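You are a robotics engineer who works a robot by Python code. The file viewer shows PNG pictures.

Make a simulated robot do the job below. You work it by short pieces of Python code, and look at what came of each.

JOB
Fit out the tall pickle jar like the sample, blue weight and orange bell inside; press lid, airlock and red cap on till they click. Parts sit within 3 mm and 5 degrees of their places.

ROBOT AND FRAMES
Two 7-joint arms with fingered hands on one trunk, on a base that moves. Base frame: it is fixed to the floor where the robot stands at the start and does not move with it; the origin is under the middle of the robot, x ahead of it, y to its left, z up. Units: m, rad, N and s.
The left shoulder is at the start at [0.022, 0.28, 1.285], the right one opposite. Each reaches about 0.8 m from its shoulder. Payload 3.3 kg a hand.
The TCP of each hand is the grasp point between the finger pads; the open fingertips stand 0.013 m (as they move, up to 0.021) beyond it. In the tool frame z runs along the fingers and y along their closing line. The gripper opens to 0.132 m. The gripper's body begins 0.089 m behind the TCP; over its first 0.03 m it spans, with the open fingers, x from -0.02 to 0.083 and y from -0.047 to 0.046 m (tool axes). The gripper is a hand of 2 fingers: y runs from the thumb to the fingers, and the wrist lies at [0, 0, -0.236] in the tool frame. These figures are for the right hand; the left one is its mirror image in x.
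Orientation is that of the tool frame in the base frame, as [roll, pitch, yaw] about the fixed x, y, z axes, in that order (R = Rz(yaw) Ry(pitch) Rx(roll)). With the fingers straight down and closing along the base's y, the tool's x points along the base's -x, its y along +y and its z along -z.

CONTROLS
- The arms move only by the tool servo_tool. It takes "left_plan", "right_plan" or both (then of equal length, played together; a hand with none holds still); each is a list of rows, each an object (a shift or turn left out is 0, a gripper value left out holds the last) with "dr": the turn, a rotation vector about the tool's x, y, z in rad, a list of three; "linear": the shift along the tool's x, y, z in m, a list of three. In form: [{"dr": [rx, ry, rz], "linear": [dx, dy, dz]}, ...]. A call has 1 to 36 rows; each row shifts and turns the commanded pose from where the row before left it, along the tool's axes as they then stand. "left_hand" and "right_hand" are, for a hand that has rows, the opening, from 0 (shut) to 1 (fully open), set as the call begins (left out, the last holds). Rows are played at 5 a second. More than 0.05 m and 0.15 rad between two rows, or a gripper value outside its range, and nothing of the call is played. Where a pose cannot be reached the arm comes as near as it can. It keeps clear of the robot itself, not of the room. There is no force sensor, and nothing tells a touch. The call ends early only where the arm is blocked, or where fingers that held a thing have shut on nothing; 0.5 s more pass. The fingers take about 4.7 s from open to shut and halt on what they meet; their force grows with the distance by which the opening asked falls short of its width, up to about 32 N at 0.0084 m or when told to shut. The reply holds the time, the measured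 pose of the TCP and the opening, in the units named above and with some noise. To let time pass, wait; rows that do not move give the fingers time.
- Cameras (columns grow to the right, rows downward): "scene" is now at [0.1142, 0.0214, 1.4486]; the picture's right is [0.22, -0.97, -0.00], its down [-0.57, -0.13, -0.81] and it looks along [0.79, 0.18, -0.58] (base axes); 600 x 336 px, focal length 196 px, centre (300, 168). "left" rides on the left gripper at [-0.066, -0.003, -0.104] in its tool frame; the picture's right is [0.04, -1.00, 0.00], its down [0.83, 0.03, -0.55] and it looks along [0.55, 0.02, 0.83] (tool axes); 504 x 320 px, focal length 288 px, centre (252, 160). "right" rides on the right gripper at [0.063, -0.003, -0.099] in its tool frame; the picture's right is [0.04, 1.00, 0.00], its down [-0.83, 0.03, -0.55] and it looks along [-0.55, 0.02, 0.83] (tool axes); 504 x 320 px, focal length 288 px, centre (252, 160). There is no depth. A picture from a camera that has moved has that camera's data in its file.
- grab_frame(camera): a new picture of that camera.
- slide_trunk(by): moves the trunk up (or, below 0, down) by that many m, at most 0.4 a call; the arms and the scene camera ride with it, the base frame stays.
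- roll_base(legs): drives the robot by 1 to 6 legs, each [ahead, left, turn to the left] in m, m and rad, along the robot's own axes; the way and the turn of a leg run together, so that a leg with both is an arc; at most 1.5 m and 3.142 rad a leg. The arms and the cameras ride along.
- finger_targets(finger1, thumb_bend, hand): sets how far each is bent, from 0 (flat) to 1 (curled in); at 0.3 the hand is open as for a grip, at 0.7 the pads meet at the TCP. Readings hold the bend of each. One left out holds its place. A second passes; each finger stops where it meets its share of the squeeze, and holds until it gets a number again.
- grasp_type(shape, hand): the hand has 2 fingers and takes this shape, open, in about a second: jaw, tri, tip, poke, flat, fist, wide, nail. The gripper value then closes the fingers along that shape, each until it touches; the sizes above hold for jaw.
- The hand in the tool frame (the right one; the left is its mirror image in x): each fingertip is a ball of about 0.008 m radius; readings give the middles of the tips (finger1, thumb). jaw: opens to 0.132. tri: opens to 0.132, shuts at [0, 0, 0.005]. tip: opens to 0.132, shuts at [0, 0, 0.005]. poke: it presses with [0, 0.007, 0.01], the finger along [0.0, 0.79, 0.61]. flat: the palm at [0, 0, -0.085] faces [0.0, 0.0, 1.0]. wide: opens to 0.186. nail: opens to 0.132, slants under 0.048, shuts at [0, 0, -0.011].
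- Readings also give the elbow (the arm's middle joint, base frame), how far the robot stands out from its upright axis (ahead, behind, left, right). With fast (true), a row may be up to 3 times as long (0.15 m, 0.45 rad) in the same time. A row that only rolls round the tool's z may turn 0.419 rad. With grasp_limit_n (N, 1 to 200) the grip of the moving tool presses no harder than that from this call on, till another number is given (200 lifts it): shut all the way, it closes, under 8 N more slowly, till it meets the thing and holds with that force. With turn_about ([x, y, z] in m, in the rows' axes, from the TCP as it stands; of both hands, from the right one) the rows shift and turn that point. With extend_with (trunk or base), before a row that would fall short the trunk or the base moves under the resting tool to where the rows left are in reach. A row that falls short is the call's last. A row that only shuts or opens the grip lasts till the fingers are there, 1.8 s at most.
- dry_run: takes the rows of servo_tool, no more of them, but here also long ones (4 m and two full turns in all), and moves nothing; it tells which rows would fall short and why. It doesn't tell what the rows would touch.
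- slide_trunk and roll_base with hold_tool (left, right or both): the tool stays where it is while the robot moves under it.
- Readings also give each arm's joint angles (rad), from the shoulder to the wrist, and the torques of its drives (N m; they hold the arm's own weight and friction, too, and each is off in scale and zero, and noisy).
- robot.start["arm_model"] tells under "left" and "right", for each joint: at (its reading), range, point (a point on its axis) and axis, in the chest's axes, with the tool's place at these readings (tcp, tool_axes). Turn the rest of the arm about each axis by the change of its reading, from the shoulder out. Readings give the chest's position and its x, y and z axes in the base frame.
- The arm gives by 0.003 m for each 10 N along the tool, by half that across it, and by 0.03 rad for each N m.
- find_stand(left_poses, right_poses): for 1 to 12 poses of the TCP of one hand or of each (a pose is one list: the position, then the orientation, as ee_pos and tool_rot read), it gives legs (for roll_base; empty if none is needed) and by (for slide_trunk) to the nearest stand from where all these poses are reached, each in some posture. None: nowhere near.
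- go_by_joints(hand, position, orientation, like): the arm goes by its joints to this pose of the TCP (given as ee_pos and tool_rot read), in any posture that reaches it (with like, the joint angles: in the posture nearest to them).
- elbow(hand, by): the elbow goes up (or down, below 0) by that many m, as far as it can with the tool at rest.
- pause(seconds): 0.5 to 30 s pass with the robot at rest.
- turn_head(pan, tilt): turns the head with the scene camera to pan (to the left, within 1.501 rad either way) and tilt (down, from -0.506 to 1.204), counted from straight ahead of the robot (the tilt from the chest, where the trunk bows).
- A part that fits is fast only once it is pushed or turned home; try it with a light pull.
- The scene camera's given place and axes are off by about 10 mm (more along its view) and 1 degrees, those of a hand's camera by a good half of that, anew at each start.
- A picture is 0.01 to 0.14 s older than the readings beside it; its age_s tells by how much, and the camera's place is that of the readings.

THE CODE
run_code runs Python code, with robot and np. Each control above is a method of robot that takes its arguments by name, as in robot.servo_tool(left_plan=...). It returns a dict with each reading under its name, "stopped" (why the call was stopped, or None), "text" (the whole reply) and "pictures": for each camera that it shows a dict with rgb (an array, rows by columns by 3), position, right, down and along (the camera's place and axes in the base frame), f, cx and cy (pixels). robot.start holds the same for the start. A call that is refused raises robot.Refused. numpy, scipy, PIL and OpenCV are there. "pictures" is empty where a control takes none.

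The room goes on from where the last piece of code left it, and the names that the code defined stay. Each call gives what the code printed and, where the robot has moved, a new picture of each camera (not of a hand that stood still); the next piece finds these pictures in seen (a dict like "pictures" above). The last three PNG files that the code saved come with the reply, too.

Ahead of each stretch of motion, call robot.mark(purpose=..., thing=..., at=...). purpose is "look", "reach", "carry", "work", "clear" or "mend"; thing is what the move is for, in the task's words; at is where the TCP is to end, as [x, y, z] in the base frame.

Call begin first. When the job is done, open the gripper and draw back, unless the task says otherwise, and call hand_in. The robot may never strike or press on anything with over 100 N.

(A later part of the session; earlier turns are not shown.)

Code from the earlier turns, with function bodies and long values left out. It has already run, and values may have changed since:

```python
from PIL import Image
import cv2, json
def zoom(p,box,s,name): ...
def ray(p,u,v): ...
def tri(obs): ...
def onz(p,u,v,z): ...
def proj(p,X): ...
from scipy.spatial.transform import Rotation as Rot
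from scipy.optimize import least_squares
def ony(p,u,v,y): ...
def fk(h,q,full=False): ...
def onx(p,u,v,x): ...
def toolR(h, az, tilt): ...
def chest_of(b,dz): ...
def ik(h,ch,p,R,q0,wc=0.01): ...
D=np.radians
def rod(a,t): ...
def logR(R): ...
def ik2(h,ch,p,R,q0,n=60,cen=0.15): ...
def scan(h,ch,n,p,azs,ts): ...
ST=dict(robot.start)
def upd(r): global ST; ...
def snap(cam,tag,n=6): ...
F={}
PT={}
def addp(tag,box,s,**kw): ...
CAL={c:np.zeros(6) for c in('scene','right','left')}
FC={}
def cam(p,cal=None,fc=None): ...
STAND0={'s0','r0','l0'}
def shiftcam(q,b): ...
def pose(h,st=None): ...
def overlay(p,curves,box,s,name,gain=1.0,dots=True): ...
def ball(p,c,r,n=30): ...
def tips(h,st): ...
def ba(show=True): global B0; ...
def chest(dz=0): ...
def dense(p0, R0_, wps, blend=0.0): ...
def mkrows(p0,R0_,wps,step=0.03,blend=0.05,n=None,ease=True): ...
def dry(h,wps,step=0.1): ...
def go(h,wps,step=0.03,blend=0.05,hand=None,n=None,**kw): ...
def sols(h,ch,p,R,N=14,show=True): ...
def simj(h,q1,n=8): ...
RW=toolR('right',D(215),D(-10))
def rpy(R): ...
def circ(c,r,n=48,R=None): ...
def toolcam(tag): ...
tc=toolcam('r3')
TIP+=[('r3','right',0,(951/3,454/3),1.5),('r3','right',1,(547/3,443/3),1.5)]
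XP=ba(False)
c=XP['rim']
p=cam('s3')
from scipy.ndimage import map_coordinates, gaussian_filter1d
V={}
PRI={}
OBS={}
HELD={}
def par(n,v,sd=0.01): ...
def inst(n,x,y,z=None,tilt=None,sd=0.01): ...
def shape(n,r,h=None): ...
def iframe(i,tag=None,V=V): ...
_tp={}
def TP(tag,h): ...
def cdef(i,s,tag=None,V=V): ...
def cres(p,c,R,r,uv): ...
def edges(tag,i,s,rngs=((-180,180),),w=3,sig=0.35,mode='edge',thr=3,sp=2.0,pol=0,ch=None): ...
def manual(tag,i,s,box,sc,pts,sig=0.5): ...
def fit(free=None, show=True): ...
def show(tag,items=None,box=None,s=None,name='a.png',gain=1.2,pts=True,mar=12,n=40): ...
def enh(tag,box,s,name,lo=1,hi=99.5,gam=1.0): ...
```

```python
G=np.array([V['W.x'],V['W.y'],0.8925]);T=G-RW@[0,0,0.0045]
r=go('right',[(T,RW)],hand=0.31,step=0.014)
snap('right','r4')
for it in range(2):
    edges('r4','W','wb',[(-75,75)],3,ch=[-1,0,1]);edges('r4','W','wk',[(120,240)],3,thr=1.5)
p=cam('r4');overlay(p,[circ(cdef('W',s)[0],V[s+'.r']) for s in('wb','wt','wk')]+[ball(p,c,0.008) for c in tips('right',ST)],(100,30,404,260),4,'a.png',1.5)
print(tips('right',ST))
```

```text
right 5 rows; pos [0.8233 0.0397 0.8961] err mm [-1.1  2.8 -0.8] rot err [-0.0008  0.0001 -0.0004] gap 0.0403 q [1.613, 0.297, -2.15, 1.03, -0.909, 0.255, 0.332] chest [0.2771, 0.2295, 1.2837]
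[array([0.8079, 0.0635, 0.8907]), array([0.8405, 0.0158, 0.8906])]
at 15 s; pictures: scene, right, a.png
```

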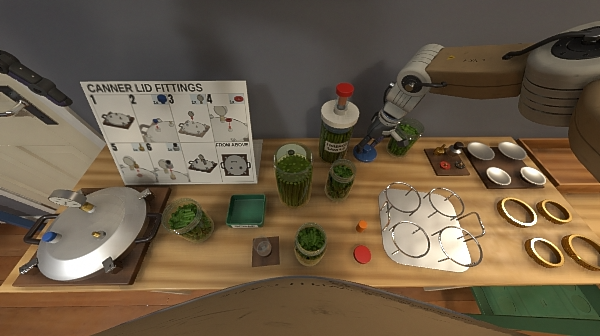

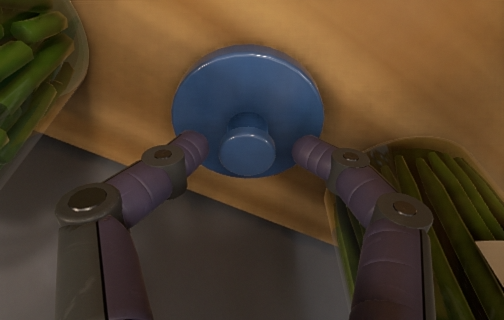

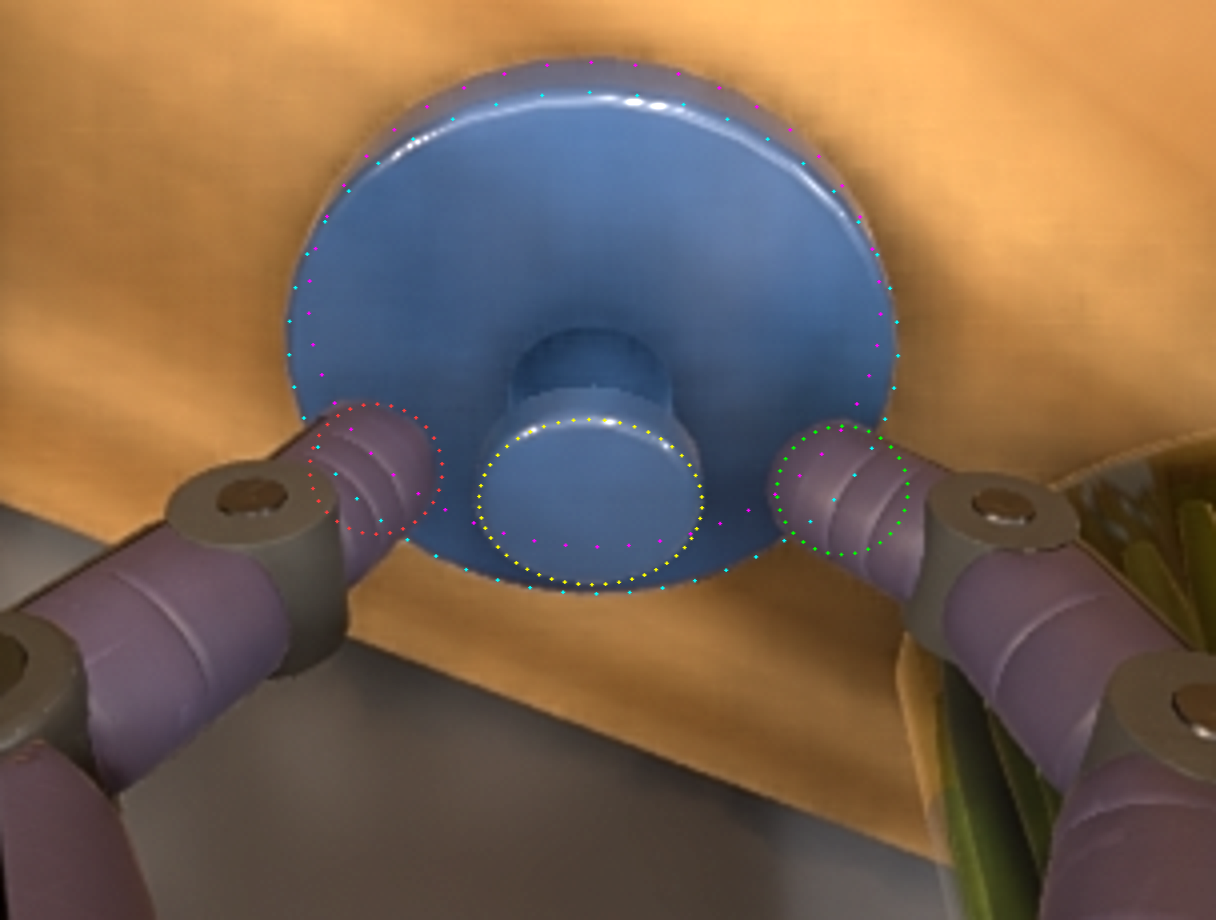

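```python
mid=np.mean(tips('right',ST),0);T=pose('right')[0]+(G-mid)
r=go('right',[(T,RW)],hand=0.26,n=1)
mid=np.mean(tips('right',ST),0);print(RW.T@(mid-G)*1000, ST['right_fingertips'])
```

```text
right 1 rows; pos [0.8227 0.0354 0.8988] err mm [-1.5 -2.   0.8] rot err [-0.0008  0.0001 -0.0004] gap 0.0306 q [1.614, 0.3, -2.152, 1.03, -0.911, 0.258, 0.328] chest [0.2771, 0.2296, 1.2837]
[ 2.2364 -1.0155 -3.8302] [[0.0004, 0.0193, 0.0023], [0.0003, -0.0209, 0.0035]]
at 15 s; pictures: scene, right
```

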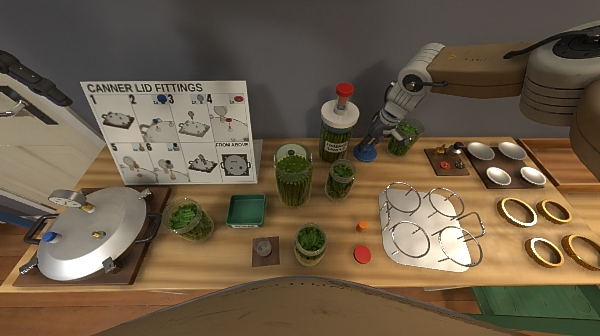

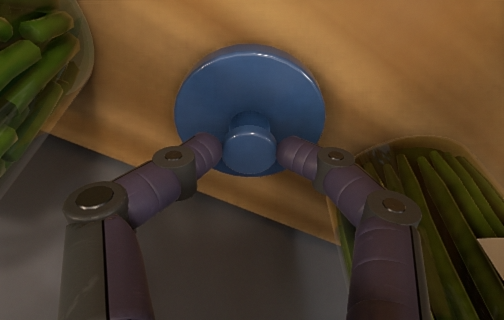

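```python
snap('right','r5')
for t in('r0','r1','r2','r3','r4','r5'):
    p=F[t];T,R=pose('right',p['st']);print(t,R.T@(p['position']-T),R.T@p['along'],R.T@p['right'],FC.get(t))
def relpose(tag,i):
    # place of instance i in the tool frame from this one picture (shapes fixed)
    tc=toolcam0(tag);T,R=TP(tag,F[tag]['cam']);ob=[(k[2],v) for k,v in OBS.items() if k[:2]==(tag,i)]
    def f(x): return np.concatenate([cres(tc,x+R.T[:,2]*V.get(s+'.h',0),R.T,V[s+'.r'],uv)/sg for s,(uv,sg) in ob])
    return least_squares(f,R.T@(iframe(i,tag)[0]-T),loss='soft_l1',x_scale=0.01).x
def toolcam0(tag):
    p=cam(F[tag]);T,R=pose(p['cam'],p['st']);q=dict(p);q['position']=R.T@(p['position']-T)
    for k in('right','down','along'):q[k]=R.T@p[k]
    return q
edges('r5','W','wb',[(-75,75)],6,ch=[-1,0,1]);edges('r5','W','wt',[(80,105),(-105,-80)],6,ch=[-1,0,1])
edges('r4','W','wt',[(80,105),(-105,-80)],4,ch=[-1,0,1])
for t in('r3','r4','r5'):
    x=relpose(t,'W');T,R=TP(t,'right');print(t,x,'implied TCP',iframe('W')[0]-R@x,'read',T)
    cp,cR=chest();print('   fk',cp+cR@fk('right',F[t]['st']['right_joint angles'])[0])
```

```text
r0 [ 0.0607 -0.0018 -0.1002] [-0.553   0.0227  0.8329] [ 0.0386  0.9992 -0.0015] [-0.0002  0.0003  0.     -0.0007 -0.0007 -0.0014]
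r1 [ 0.0629 -0.0029 -0.0995] [-0.5528  0.0197  0.8331] [0.0395 0.9992 0.0025] [ 0.0002 -0.     -0.0001  0.      0.0007  0.0001]
r2 [ 0.0621 -0.0041 -0.1001] [-0.5505  0.0233  0.8345] [ 0.041   0.9992 -0.0009] [-0.0003  0.0001  0.0002 -0.0002 -0.0009 -0.    ]
r3 [ 0.0609 -0.003  -0.0997] [-0.5516  0.0249  0.8338] [ 0.0421  0.9991 -0.002 ] [ 0.0001 -0.0001 -0.0001  0.0003  0.0002  0.    ]
r4 [ 0.0635 -0.005  -0.1021] [-0.5515  0.0233  0.8339] [ 0.0415  0.9992 -0.0006] None
r5 [ 0.061  -0.0043 -0.1008] [-0.5503  0.0243  0.8347] [ 0.041   0.9992 -0.002 ] None
r3 [0.0053 0.0006 0.0773] implied TCP [0.8188 0.0322 0.9395] read [0.8191 0.0322 0.9396]
   fk [0.8164 0.0338 0.9415]
r4 [ 0.0062 -0.0033  0.0327] implied TCP [0.8235 0.0403 0.8957] read [0.8233 0.0397 0.8961]
   fk [0.8208 0.0388 0.8996]
r5 [ 0.0039 -0.0014  0.0361] implied TCP [0.8223 0.0371 0.8987] read [0.8227 0.0354 0.8988]
   fk [0.8203 0.0365 0.8996]
at 15 s; pictures: none, as the robot has not moved
```

```python
print((F['r5']['position']-F['r4']['position'])*1000,'cmd 0.9,-2.3,1.85')
for t in('r3','r4','r5'):
    ob=[(k[2],v) for k,v in OBS.items() if k[:2]==(t,'W')];p=cam(F[t])
    def f(x): return np.concatenate([cres(p,x+[0,0,V.get(s+'.h',0)],np.eye(3),V[s+'.r'],uv)/sg for s,(uv,sg) in ob])
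    print(t,least_squares(f,iframe('W')[0],loss='soft_l1',x_scale=0.01).x, F[t]['position'],F[t]['along'])
print(robot.grab_frame(camera='left')['pictures']['left']['position'],F['l1']['position'])
for t in('s1','s2','s3'):print(F[t]['position'],F[t]['along'])
print(seen['scene']['position'],seen['scene']['along'])
```

```text
[ 1.2 -2.1  1.8] cmd 0.9,-2.3,1.85
r3 [0.8253 0.0373 0.8625] [ 0.7577 -0.0144  1.0274] [ 0.5482  0.4134 -0.7271]
r4 [0.8248 0.0367 0.8628] [ 0.7604 -0.0104  0.9857] [ 0.5502  0.4129 -0.7258]
r5 [0.8255 0.0356 0.8626] [ 0.7616 -0.0125  0.9875] [ 0.5488  0.4131 -0.7268]
[0.6315 0.6613 1.3454] [0.6322 0.6602 1.346 ]
[0.368  0.2371 1.4182] [ 0.5789  0.0542 -0.8136]
[0.3692 0.2376 1.4184] [ 0.5781  0.0539 -0.8142]
[0.3699 0.2382 1.4183] [ 0.5777  0.0535 -0.8145]
[0.3698 0.2384 1.4183] [ 0.5778  0.0534 -0.8145]
at 15 s; pictures: none, as the robot has not moved
```

```python
MOUNT={}
def mount(h):
    ts=[t for t in F if F[t]['cam']==h];Ps=[];Rs=[]
    for t in ts:
        p=F[t];T,R=pose(h,p['st']);Ps.append(R.T@(p['position']-T));Rs.append(R.T@np.stack([p['right'],p['down'],p['along']],1))
    MOUNT[h]=(np.mean(Ps,0),Rot.from_matrix(np.array(Rs)).mean().as_matrix());print(h,MOUNT[h][0],np.std(Ps,0))
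mount('right');mount('left')
def cpose(p,h):
    Rc=Rot.from_matrix(np.stack([p['right'],p['down'],p['along']],1)).as_matrix();R=Rc@MOUNT[h][1].T
    return p['position']-R@MOUNT[h][0],R
print(ST['right_bend'],ST['right_finger_gap'],F['r4']['st']['right_fingertips'],F['r4']['st']['right_bend'])
p=cam('r5');T,R=cpose(F['r5'],'right')
overlay(p,[circ(cdef('W',s)[0],V[s+'.r']) for s in('wb','wt','wk')]+[ball(p,T+R@c,0.008) for c in ST['right_fingertips']],(130,30,374,230),5,'a.png',1.7)
```

```text
right [ 0.0618 -0.0035 -0.1004] [0.0011 0.0011 0.0009]
left [-0.0674 -0.0025 -0.104 ] [0.0011 0.     0.0002]
[0.64, 0.61] 0.0306 [[-0.0001, 0.0283, 0.0055], [0.0006, -0.0294, 0.0055]] [0.58, 0.58]
at 15 s; pictures: a.png
```

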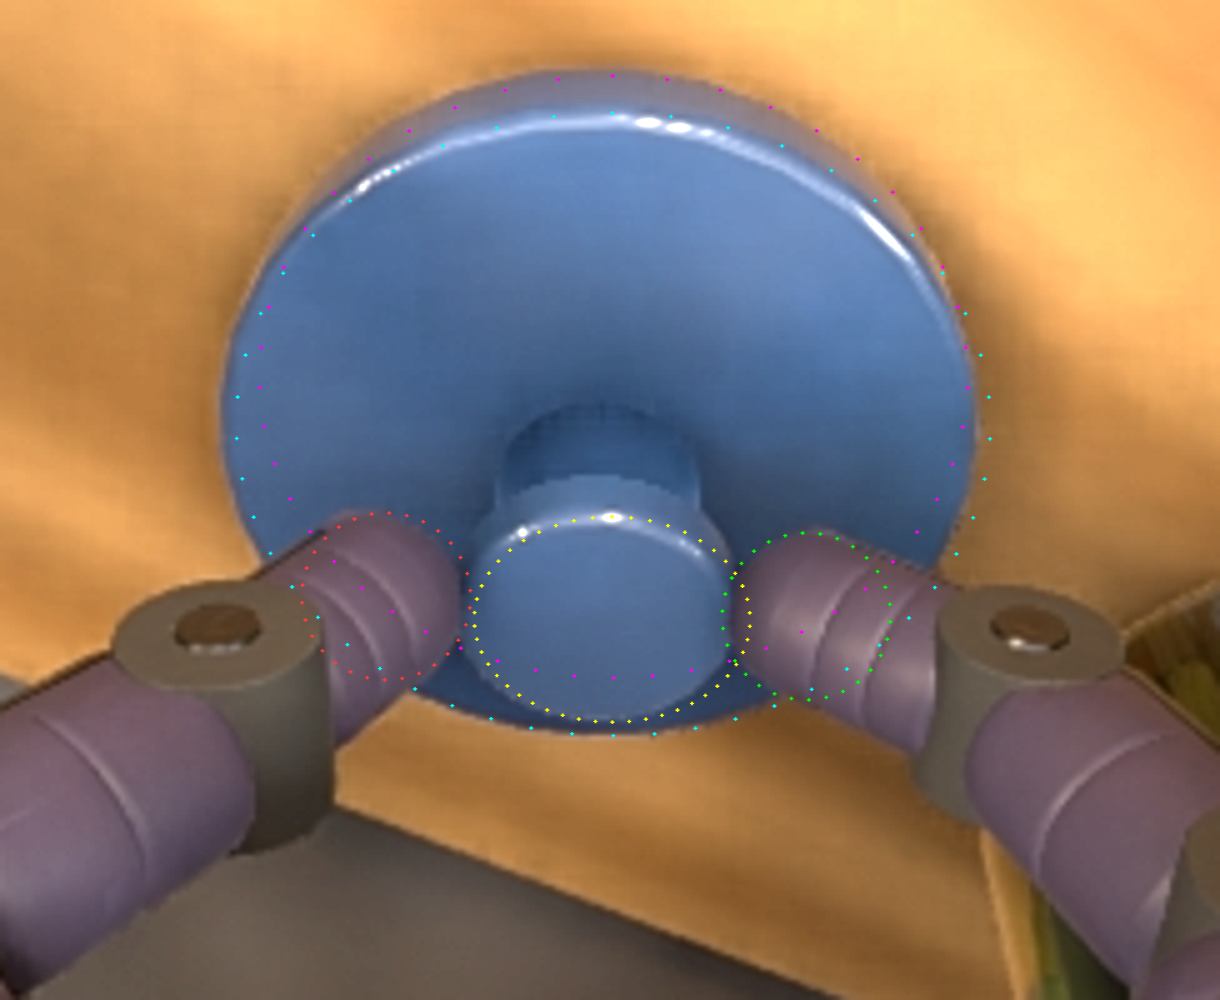

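```python
def pose(h,st=None):
    if st is not None: return np.array(st[h+'_ee_pos']),Rot.from_euler('xyz',st[h+'_tool_rot']).as_matrix()
    return cpose(robot.grab_frame(camera=h)['pictures'][h],h)
_snap=snap
def snap(cam_,tag,n=6):
    p=_snap(cam_,tag,n)
    for h in('left','right'): _tp[tag,h]=pose(h)
    return p
def rel(h,d,**kw):
    T,R=pose(h);return go(h,[(T+np.array(d),R)],**kw)
def grip(h,v,lim=None):
    a={h+'_plan':[{'linear':[0,0,0],'dr':[0,0,0]}],h+'_hand':v}
    if lim:a['grasp_limit_n']=lim
    r=upd(robot.servo_tool(**a));print('grip',ST[h+'_finger_gap'],ST[h+'_bend'],ST[h+'_fingertips'],ST['t']);return r
rel('right',[0,0,-0.0015],n=1)
grip('right',0.0,16)
snap('right','r6')
robot.mark(purpose='carry',thing='blue weight',at=[0.643,0.271,1.042])
rel('right',[-0.006,-0.006,0.04],step=0.015)
print(ST['right_bend'],ST['right_fingertips'])
snap('right','r7');snap('scene','s7')
enh('r6',(130,30,374,230),4,'a.png');enh('r7',(130,30,374,230),4,'b.png')
```

```text
right 1 rows; pos [0.8249 0.035  0.8984] err mm [ 1.4 -0.3  0.7] rot err [-0.0004 -0.0012 -0.001 ] gap 0.033 q [1.613, 0.297, -2.154, 1.021, -0.909, 0.262, 0.325] chest [0.2772, 0.2295, 1.2837]
grip 0.0216 [0.64, 0.63] [[-0.0003, 0.0179, 0.0052], [0.0003, -0.0178, 0.0042]] 17.1
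right 3 rows; pos [0.8166 0.0283 0.9378] err mm [-1.8 -0.7  0.9] rot err [ 0.0021 -0.0017 -0.0015] gap 0.0201 q [1.726, 0.361, -2.155, 1.166, -0.951, 0.267, 0.374] chest [0.2773, 0.2293, 1.2836]
[0.66, 0.64] [[0.0, 0.0163, 0.0037], [0.0, -0.0159, 0.004]]
at 18 s; pictures: scene, right, a.png, b.png
```

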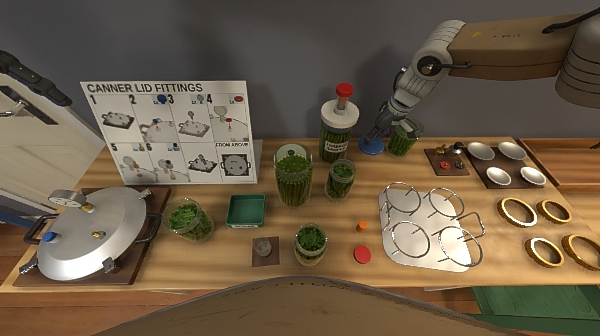

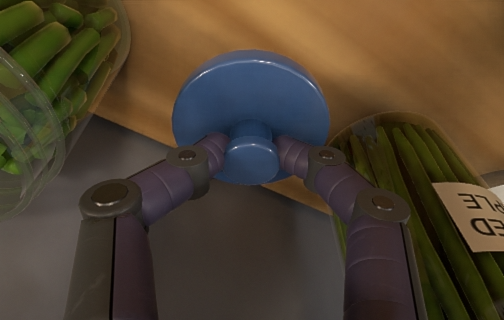

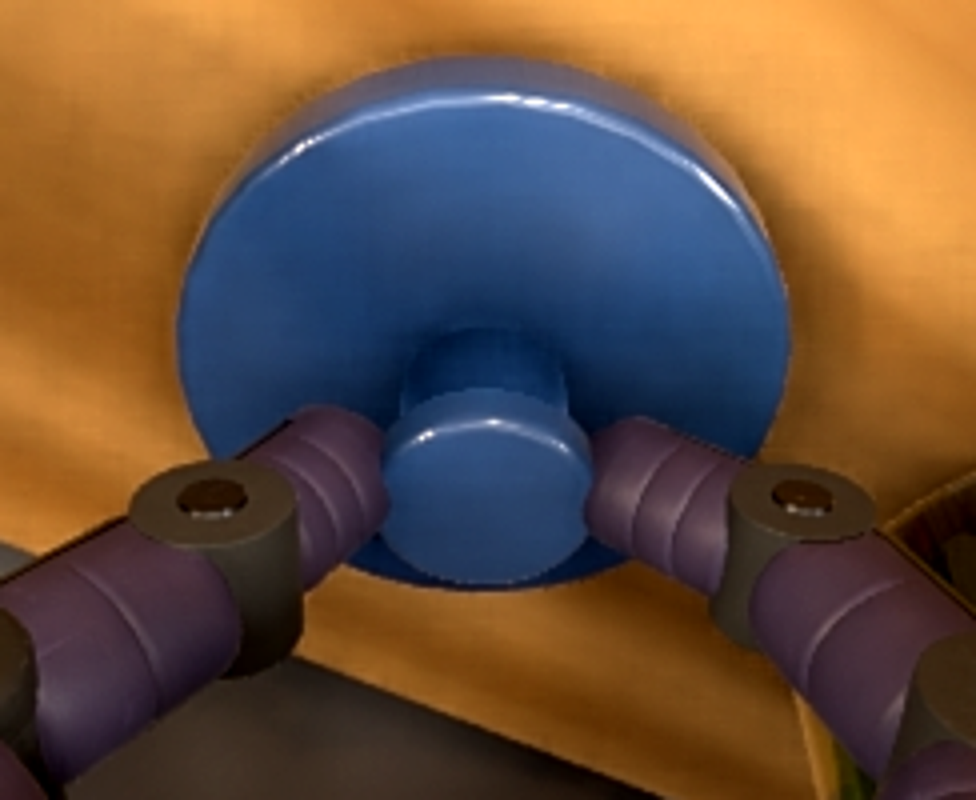

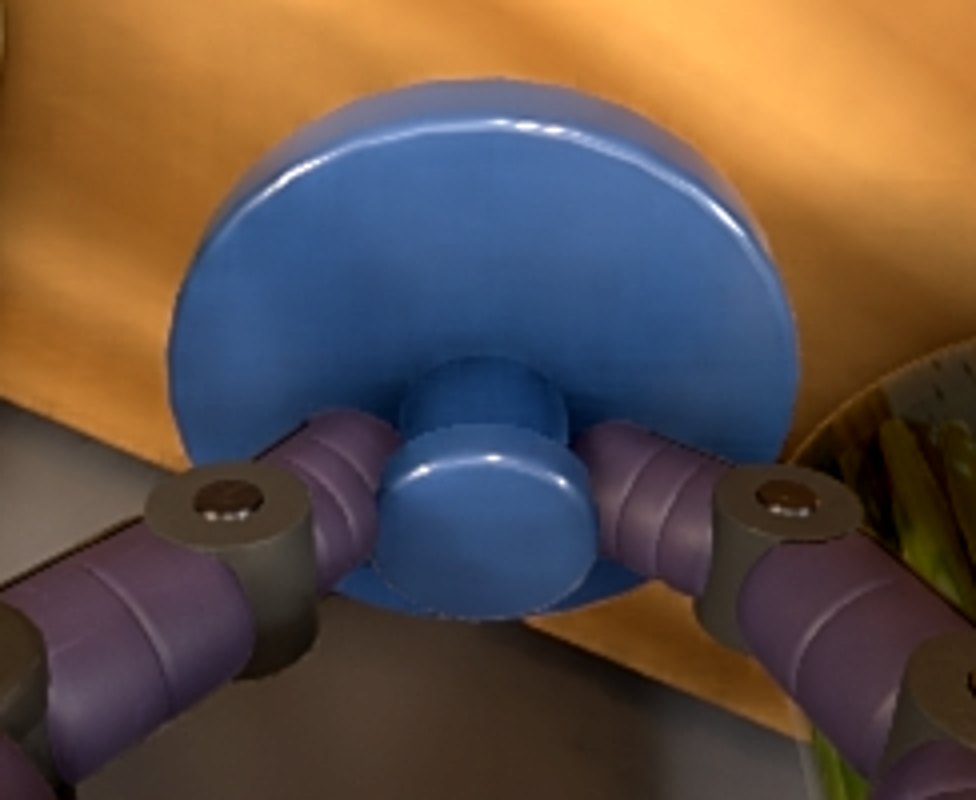

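```python
CMD={}
for h in('left','right'):
    a,b=pose(h),pose(h,ST);CMD[h]=((a[0]+b[0])/2,Rot.from_matrix([a[1],b[1]]).mean().as_matrix())
def mpose(h):
    a,b=pose(h),pose(h,ST);return (a[0]+b[0])/2,Rot.from_matrix([a[1],b[1]]).mean().as_matrix()
def report(h):
    T,R=CMD[h];a,b=pose(h),pose(h,ST)
    print(h,'cmd',T,'cam-cmd',np.round((a[0]-T)*1000,1),'ee-cmd',np.round((b[0]-T)*1000,1),'rot',np.round(logR(mpose(h)[1]@R.T)*1000,1),'gap',ST[h+'_finger_gap'],ST[h+'_bend'],'q',ST[h+'_joint angles'],'chest z',ST['chest position'][2],'t',ST['t'])
def go2(plans,step=0.03,blend=0.05,n=None,hands={},**kw):
    if n is None: n=max(len(mkrows(*CMD[h],w,step,blend)[0]) for h,w in plans.items())
    a={h+'_plan':mkrows(*CMD[h],w,step,blend,n)[0] for h,w in plans.items()};a.update(kw)
    for h,v in hands.items():
        if v is not None:a[h+'_hand']=v
    r=upd(robot.servo_tool(**a))
    extra=[l for l in r['text'].split('\n') if not any(l.startswith(k) for k in('t:','left_','right_','trunk travel','robot x','stands out','chest','head pan'))]
    if extra:print(extra)
    for h,w in plans.items():
        CMD[h]=(np.array(w[-1][0],float),w[-1][1])
        if r['stopped']: CMD[h]=mpose(h)
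        print(n,'rows',end=' ');report(h)
    return r
def go(h,wps,step=0.03,blend=0.05,hand=None,n=None,**kw): return go2({h:wps},step,blend,n,{h:hand},**kw)
def rel(h,d,**kw):
    T,R=CMD[h];return go(h,[(T+np.array(d),R)],**kw)
def dry(h,wps,step=0.05):
    rows,_=mkrows(*CMD[h],wps,step=step,ease=False)
    if len(rows)>36: rows,_=mkrows(*CMD[h],wps,n=36,ease=False)
    r=robot.dry_run(**{h+'_plan':rows});print(len(rows),r['text'])
def snaps(k,cams='srl'):
    for c in cams:
        cn={'s':'scene','r':'right','l':'left'}[c];p=_snap(cn,c+str(k));p['cmd']=dict(CMD)
        if c!='s': denoise(p)
def denoise(p):
    h=p['cam'];a,b=cpose(p,h),pose(h,p['st']);T=(a[0]+b[0])/2;R=Rot.from_matrix([a[1],b[1]]).mean().as_matrix()
    p['raw']={k:p[k] for k in('position','right','down','along')}
    p['position']=T+R@MOUNT[h][0];p['right'],p['down'],p['along']=(R@MOUNT[h][1]).T
for t in F:
    if F[t]['cam']!='scene':denoise(F[t])
CURFC={}
def TP(tag,h):
    t=h[0]+tag[1:];fc=CURFC.get(t,FC.get(t,np.zeros(6)));p=cam(F[t],fc)
    R=np.stack([p['right'],p['down'],p['along']],1)@MOUNT[h][1].T
    return p['position']-R@MOUNT[h][0],R
def tipw(t,h,i):
    T,R=cpose(F[t],h) if F[t]['cam']==h else pose(h,F[t]['st']);return T+R@np.array(F[t]['st'][h+'_fingertips'][i])
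def fit(free=None,show=True):
    full=free is None
    used={k[1] for k in OBS}|{k[2] for k in OBS}|{'zt'}
    keys=[k for k in V if (full or any(k.startswith(f) for f in free)) and k.split('.')[0] in used]
    obs={k:v for k,v in OBS.items() if full or any(a.startswith(k[1]+'.') or a.startswith(k[2]+'.') for a in keys)}
    names=[n for n in PT if len(PT[n])>1] if full else []
    comp=lambda t,i:[HELD[i][0][0]+t[1:]] if i in HELD else []
    cs=['scene','right','left'];tags=sorted({t for n in names for t in PT[n]}|{k[0] for k in obs}|{a for k in obs for a in comp(*k[:2])})
    nk=len(keys);x0=[V[k] for k in keys];ki={k:j for j,k in enumerate(keys)}
    if full:
        X0=[XP[n] if n in XP else tri([(cam(t),*uv) for t,uv in PT[n].items()])[0] for n in names]
        x0=np.r_[x0,np.concatenate([CAL[c] for c in cs]),np.concatenate([FC.get(t,np.zeros(6)) for t in tags]),np.ravel(X0)]
        TPs=[tipw(t,h,i) for t,h,i,uv,sg in TIP]
    x0=np.array(x0);o1=nk+18;o2=o1+6*len(tags)
    cm0={t:cam(t) for t in tags};dep=[]
    def cidx(t): 
        if not full:return []
        a=nk+6*cs.index(F[t]['cam']);l=list(range(a,a+6))
        if t in tags:b=o1+6*tags.index(t);l+=list(range(b,b+6))
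        return l
    def f(x,mk=False):
        v=dict(V);v.update(zip(keys,x));r=[]
        def add(a,d):
            a=np.atleast_1d(a);r.append(a)
            if mk: dep.append((len(a),d()))
        for j,k in enumerate(keys): add((x[j]-PRI[k][0])/PRI[k][1],lambda:[j])
        cm=cm0
        if full:
            cal={c:x[nk+6*i:nk+6*i+6] for i,c in enumerate(cs)};fc=x[o1:o2].reshape(-1,6);X=x[o2:].reshape(-1,3)
            CURFC.update(zip(tags,fc))
            cm={t:cam(F[t],cal[F[t]['cam']],fc[i]) for i,t in enumerate(tags)}
            for j,n in enumerate(names):
                for t,uv in PT[n].items(): add((proj(cm[t],X[j])-uv)/0.35,lambda:cidx(t)+[o2+3*j,o2+3*j+1,o2+3*j+2])
            for (t,h,i,uv,sg),c in zip(TIP,TPs): add((proj(cam(F[t],cal[F[t]['cam']]),c)-uv)/sg,lambda:cidx(t))
            for i,c in enumerate(cs): add(cal[c]/(np.array([.008,.008,.03,.012,.012,.012])*(1 if c=='scene' else .6)),lambda:list(range(nk+6*i,nk+6*i+6)))
            for i,t in enumerate(tags): add(fc[i]/np.array([.0005]*3+[.001]*3)/(2 if t in STAND0 else 1),lambda:list(range(o1+6*i,o1+6*i+6)))
        for (t,i,s),(uv,sg) in obs.items():
            add(cres(cm[t],*cdef(i,s,t,v),uv)/sg,lambda:cidx(t)+[j for a in comp(t,i) for j in cidx(a)]+[ki[k] for k in keys if k.startswith(i+'.') or k.startswith(s+'.') or k=='zt'])
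        return np.concatenate(r)
    m=len(f(x0,True));Sp=np.zeros((m,len(x0)),bool);a=0
    for n,d in dep: Sp[a:a+n,d]=1;a+=n
    from scipy.optimize._numdiff import approx_derivative,group_columns
    from scipy.sparse import csc_matrix
    Sps=csc_matrix(Sp);gr=group_columns(Sps)
    jac=lambda x:approx_derivative(f,x,method='2-point',abs_step=1e-7,sparsity=(Sps,gr)).toarray()
    x=x0.copy();fs=1.5 if full else 1.0
    cost=lambda r:np.sum(np.sqrt(1+(r/fs)**2))
    for it in range(25):
        r=f(x);J=jac(x);dx=np.zeros(len(x))
        for k in range(4):
            w=1/np.sqrt(1+((r+J@dx)/fs)**2);H=J.T@(J*w[:,None]);dx=-np.linalg.solve(H,J.T@(w*r))
        a=1;c0=cost(r)
        while a>0.05 and cost(f(x+a*dx))>c0:a/=2
        x=x+a*dx
        if np.abs(a*dx).max()<3e-5:break
    CURFC.clear();sd=np.sqrt(np.diag(np.linalg.inv(H)))
    V.update(zip(keys,map(float,x)))
    if full:
        for i,c in enumerate(cs): CAL[c]=x[nk+6*i:nk+6*i+6];print(c,CAL[c],sd[nk+6*i:nk+6*i+6])
        for i,t in enumerate(tags): FC[t]=x[o1+6*i:o1+6*i+6]
        XP.update(zip(names,x[o2:].reshape(-1,3)))
    if show:
        print('; '.join('%s %.4f(%.1f)'%(k,V[k],sd[j]*1000) for j,k in enumerate(keys) if show is True or any(k.startswith(a) for a in show)))
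        md={k:np.median(np.abs(cres(cam(k[0]),*cdef(k[1],k[2],k[0]),uv))) for k,(uv,sg) in obs.items()}
        print('res',' '.join('%s/%s/%s:%.2f'%(*k,e) for k,e in md.items() if not full or e>0.35))
for k in [k for k in OBS if k[0]=='r5']:OBS.pop(k)
fit()
T,R=TP('r7','right');HELD['Wh']=('right',T,R);c=T+R@[0,0,0.004];inst('Wh',c[0],c[1],c[2]-0.024,0.1)
for w in(8,3,2):
    edges('r7','Wh','wb',[(-75,75)],w,ch=[-1,0,1]);edges('r7','Wh','wt',[(85,100),(-100,-85)],w,ch=[-1,0,1]);edges('r7','Wh','wk',[(95,265)],w,thr=1.5);fit(['Wh.'],w==2)
print(iframe('Wh','r7')[0]-T)
show('r7',box=(130,30,374,230),s=4,gain=1.6)
tc=toolcam0('r7')
for uv,x in [((787,498),.0095),((863,515),.008),((714,490),.008),((229,499),.0105),((146,510),.009)]: print(onx(tc,130+uv[0]/4,30+uv[1]/4,x))
for uv,x in [((383,203),.011),((108,191),.012)]: print(onx(tc,*uv,x))
```

```text
scene [ 0.0052  0.0151  0.006  -0.0033  0.0063  0.0128] [0.0013 0.0012 0.0007 0.0023 0.0018 0.0015]
right [ 0.0016 -0.0005 -0.0178  0.0093  0.0013  0.0017] [0.0004 0.0004 0.0007 0.0016 0.0015 0.0016]
left [ 0.0027  0.0018 -0.0048  0.0038  0.006   0.0067] [0.0008 0.0008 0.0008 0.0039 0.0035 0.0028]
zt 0.8620(0.9); W.x 0.8246(0.7); W.y 0.0376(0.5); wb.r 0.0399(0.1); wt.r 0.0402(0.2); wt.h 0.0106(0.3); wk.r 0.0119(0.2); wk.h 0.0368(0.3); SW.x 0.8062(3.3); SW.y 0.1497(4.9); SW.z 1.0120(4.1); SL.x 0.8096(0.8); SL.y 0.1563(0.7); SL.z 1.0376(0.8); lb.r 0.0522(0.3); lt.r 0.0522(0.2); lt.h 0.0156(0.3); J.x 0.6433(1.1); J.y 0.2713(1.1); jr.r 0.0469(0.5); jr.h 0.1844(1.6); jb.r 0.0481(1.1); jb.h 0.0035(1.9)
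res r3/W/wk:0.46 r4/W/wb:0.47 r4/W/wk:0.69
Wh.x 0.8179(0.1); Wh.y 0.0291(0.1); Wh.z 0.9086(0.1); Wh.a -0.0208(5.4); Wh.b 0.0224(7.0)
res r7/Wh/wb:0.18 r7/Wh/wt:0.09 r7/Wh/wk:0.88
[ 0.0003  0.0002 -0.0286]
a.png r7 (130, 30, 374, 230) 4
[ 0.0095  0.0326 -0.0112]
[ 0.008   0.041  -0.0118]
[ 0.008   0.0256 -0.0076]
[ 0.0105 -0.0257 -0.0166]
[ 0.009  -0.0342 -0.0168]
[ 0.011   0.044  -0.0434]
[ 0.012  -0.0464 -0.0426]
at 18 s; pictures: a.png
```

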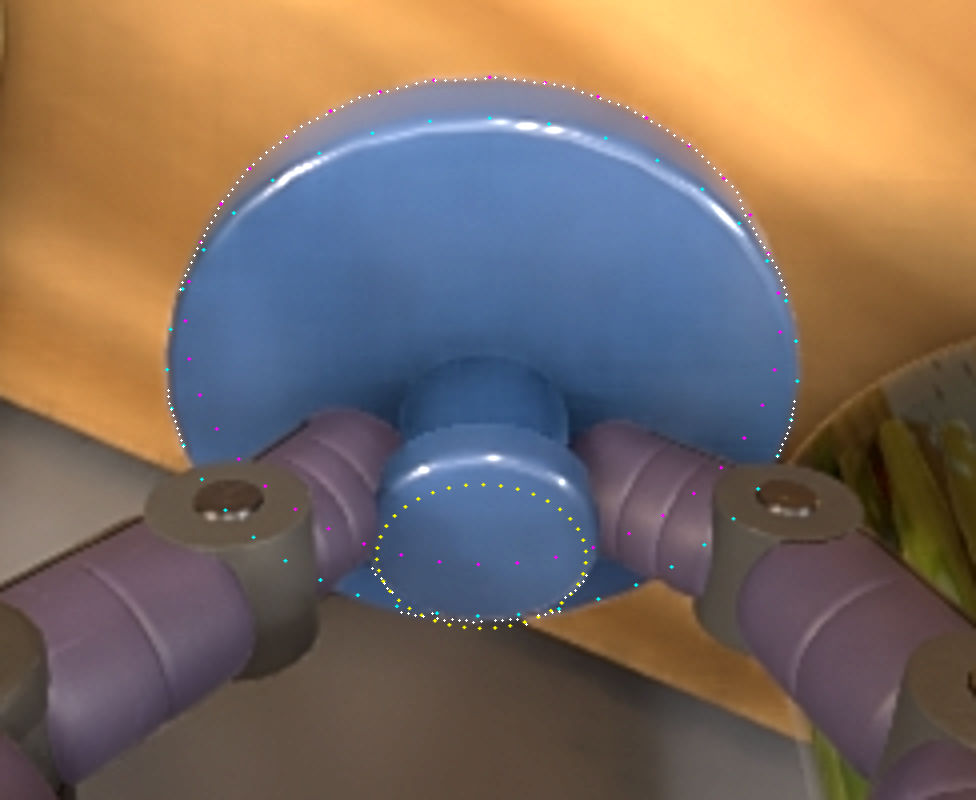

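```python
for k in [('r4','W','wk'),('r7','Wh','wk'),('r2','SW','wb')]:OBS.pop(k)
manual('r4','W','wk',(100,30),4,[(478,500),(703,500),(590,584),(512,560),(668,560)])
manual('r7','Wh','wk',(130,30),4,[(373,540),(598,540),(485,616),(405,594),(565,594)])
fit(show=['W','w','zt','J'])
J=np.array([V['J.x'],V['J.y'],0])
RW2=toolR('right',D(222),D(-10))
wp=[(np.array([.79,.02,1.03]),RW),(np.array([.70,.09,1.09]),RW),(J+[0,-.03,1.095],RW2),(J+[0,0,1.09],RW2),(J+[0,0,1.037],RW2)]
dry('right',wp)
for dz in(0,.05,.1,.15):
    print(dz);sols('right',chest(dz),J+[0,0,1.095],RW2,N=5)
print('lid')
for dz in(0,.03):
  for t in (10,15):
    print(dz,t);sols('left',chest(dz),[.788,.296,.888],toolR('left',D(-25),D(t)),N=5)
```

```text
scene [ 0.0052  0.0152  0.006  -0.003   0.0063  0.0126] [0.0013 0.0012 0.0007 0.0023 0.0018 0.0015]
right [ 0.0016 -0.0006 -0.0178  0.0086  0.0012  0.0015] [0.0004 0.0004 0.0007 0.0016 0.0015 0.0016]
left [ 0.0027  0.0018 -0.0048  0.0039  0.006   0.0067] [0.0008 0.0008 0.0008 0.0039 0.0035 0.0028]
zt 0.8623(0.9); W.x 0.8248(0.7); W.y 0.0377(0.5); wb.r 0.0400(0.1); wt.r 0.0404(0.2); wt.h 0.0100(0.3); wk.r 0.0133(0.1); wk.h 0.0338(0.3); J.x 0.6433(1.1); J.y 0.2713(1.1); Wh.x 0.8180(0.6); Wh.y 0.0292(0.4); Wh.z 0.9088(0.8); Wh.a -0.0233(7.8); Wh.b 0.0158(10.1)
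res r3/W/wb:0.39 r4/W/wb:0.46 r4/W/wk:0.42 r7/Wh/wk:0.75
10 every row is in reach
right fingertips at the last pose, as now bent (base frame): [[0.633, 0.284, 1.034], [0.655, 0.259, 1.034]]
0
     [ 2.16 -0.11 -1.87  1.57 -1.1   0.42  1.11] m 0.29 [0.56 0.04 1.43]
0.05
     [ 2.02 -0.12 -1.89  1.59 -1.11  0.27  1.11] m 0.28 [0.58 0.04 1.45]
0.1
     [ 1.86 -0.13 -1.9   1.56 -1.12  0.13  1.07] m 0.27 [0.59 0.04 1.45]
0.15
     [ 1.69 -0.14 -1.89  1.49 -1.15 -0.01  1.  ] m 0.27 [0.6  0.05 1.46]
lid
0 10
     [ 0.95 -0.34 -0.3   0.61 -0.39 -1.4   1.88] m 0.06 [0.51 0.43 1.15]
0 15
     [ 1.5  -0.3  -2.21  0.62 -0.88  0.3  -2.53] m 0.10 [0.55 0.43 1.25]
     [ 0.81 -0.3  -0.32  0.86 -0.38 -1.43  1.86] m 0.10 [0.49 0.44 1.11]
0.03 10
     [ 0.98 -0.35 -0.33  0.43 -0.3  -1.25  1.81] m 0.05 [0.52 0.42 1.18]
0.03 15
     [ 0.83 -0.29 -0.37  0.73 -0.38 -1.3   1.89] m 0.11 [0.49 0.44 1.14]
     [ 1.41 -0.36 -2.35  0.48 -0.79  0.38 -2.51] m 0.04 [0.54 0.41 1.25]
at 18 s; pictures: scene
```

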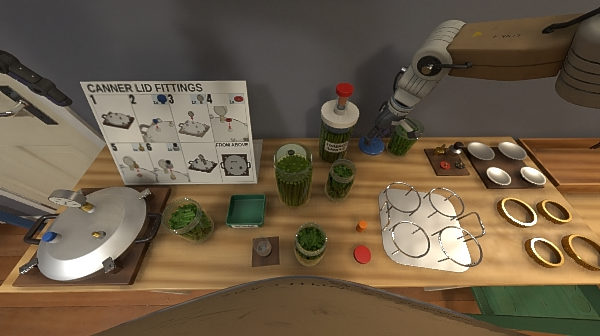

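```python
RWm=toolR('right',D(218),D(-10))
go('right',[(np.array([.795,.022,1.03]),RW),(np.array([.69,.09,1.11]),RWm),(J+[0,0,1.11],RW2)],step=0.035)
snaps(8,'sr')
show('r8',[('J','jr'),('J','jb'),('Wh','wb')],box=(0,0,504,320),s=3,gain=1.5)
enh('s8',(250,90,370,220),8,'b.png')
```

```text
["right joints allow a turn about the tool's z of: [1.92, -3.84]"]
15 rows right cmd [0.6433 0.2713 1.11  ] cam-cmd [ 0.4 -0.4  1.3] ee-cmd [ 0.3 -0.6  1.2] rot [-2.3 -2.3 -3.6] gap 0.0201 [0.66, 0.64] q [2.154, -0.099, -1.796, 1.557, -1.196, 0.417, 1.082] chest z 1.2833 t 21.7
a.png r8 (0, 0, 504, 320) 3
at 22 s; pictures: scene, right, a.png, b.png
```

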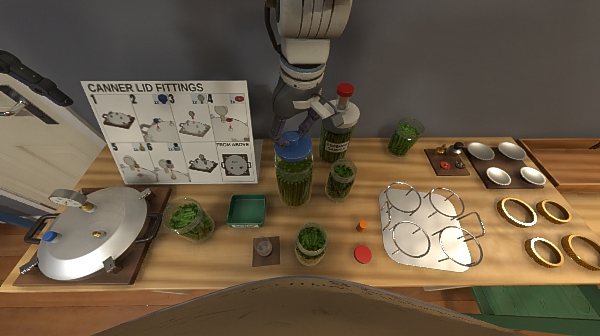

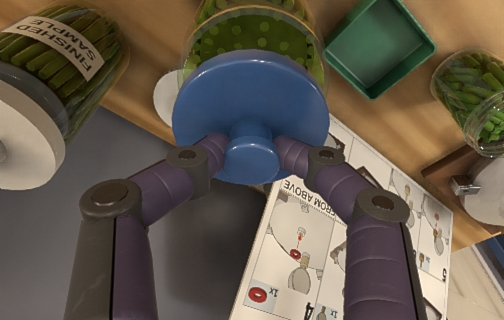

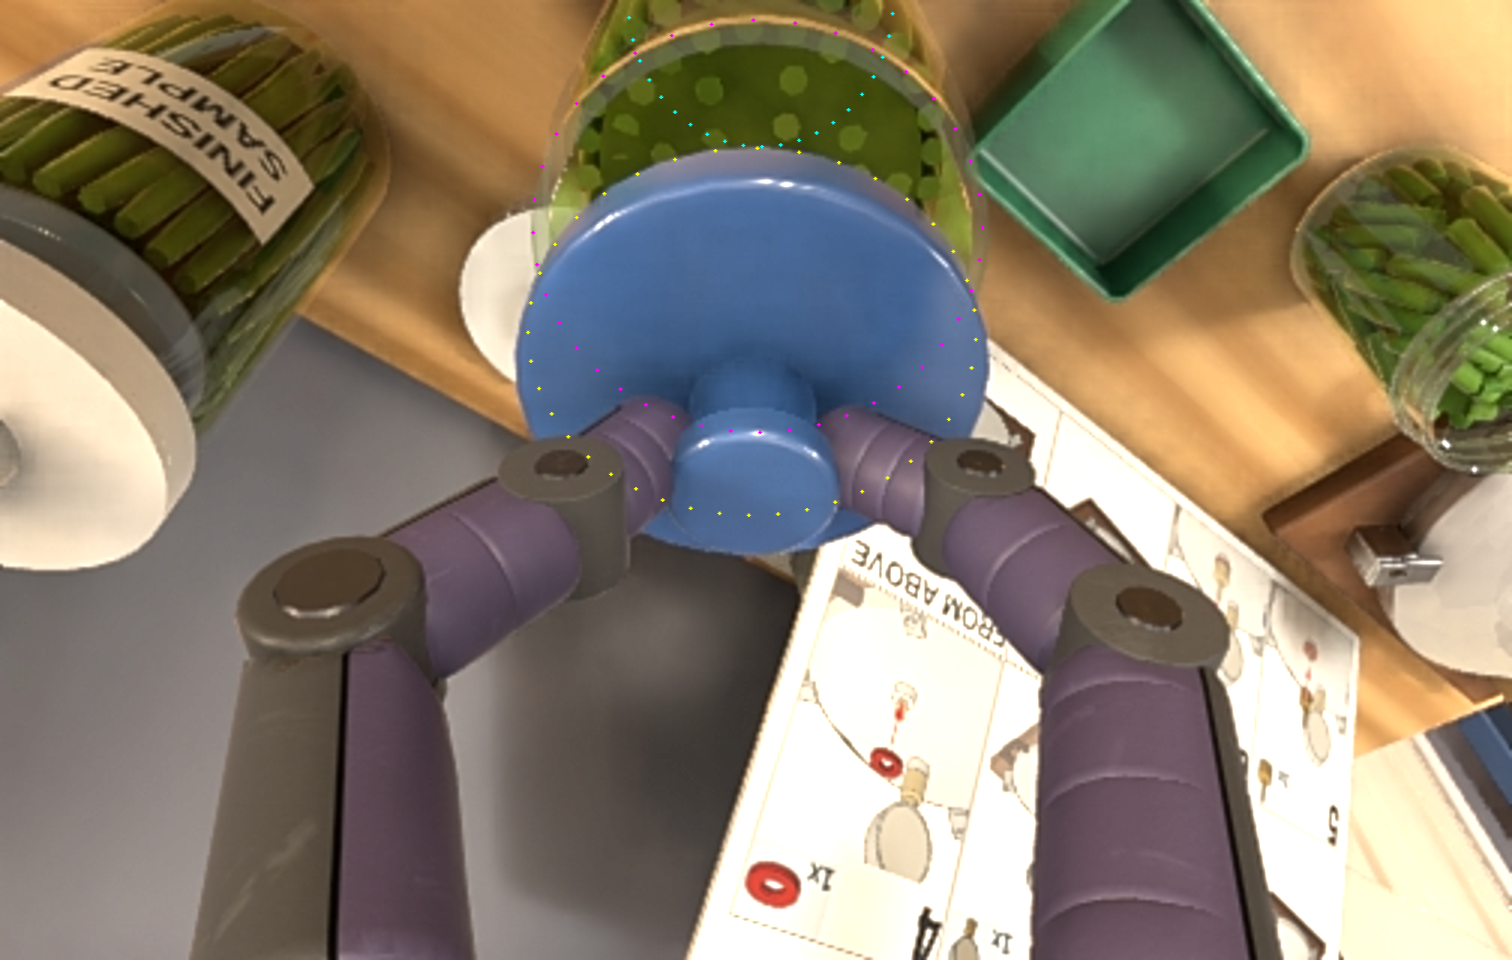

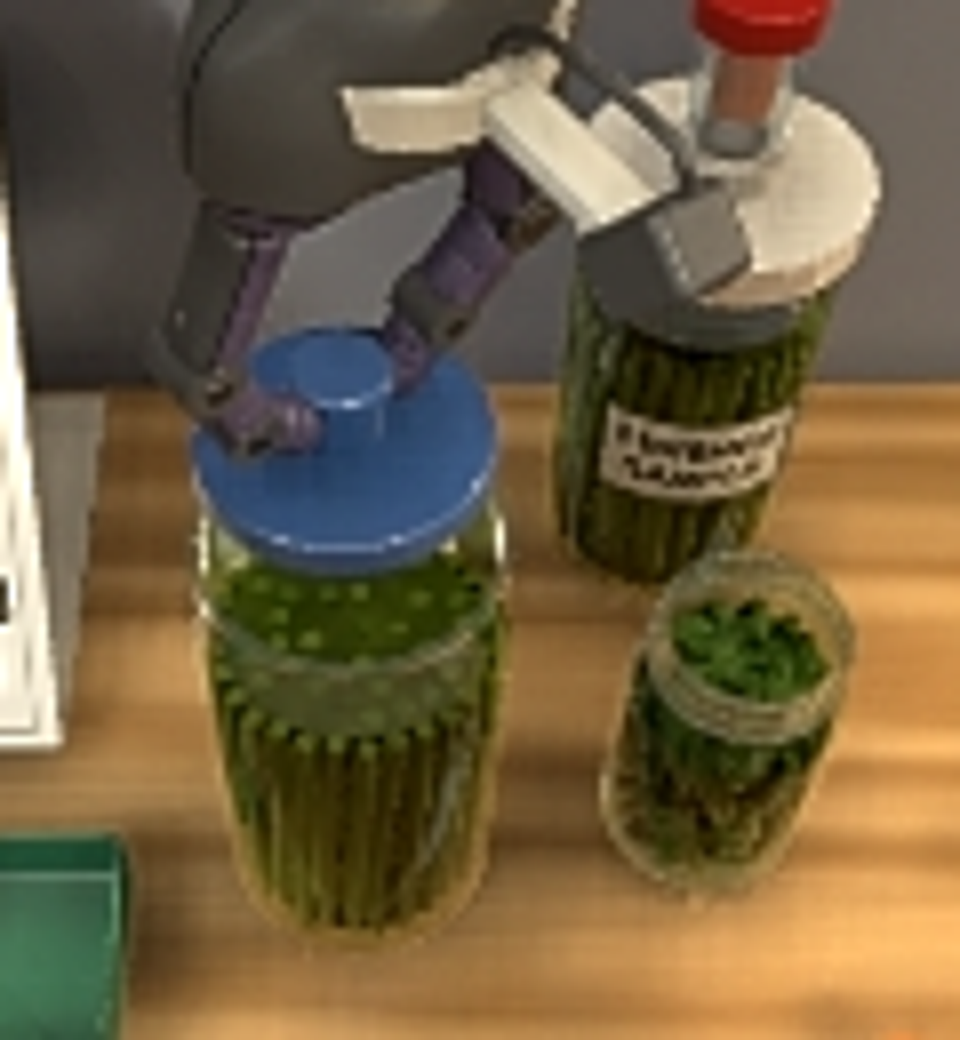

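```python
enh('r8',(165,0,345,120),8,'a.png',hi=95,gam=0.8)
enh('r8',(230,110,504,320),5,'b.png')
enh('s8',(70,70,270,240),6,'c.png')
```

```text
at 22 s; pictures: a.png, b.png, c.png
```

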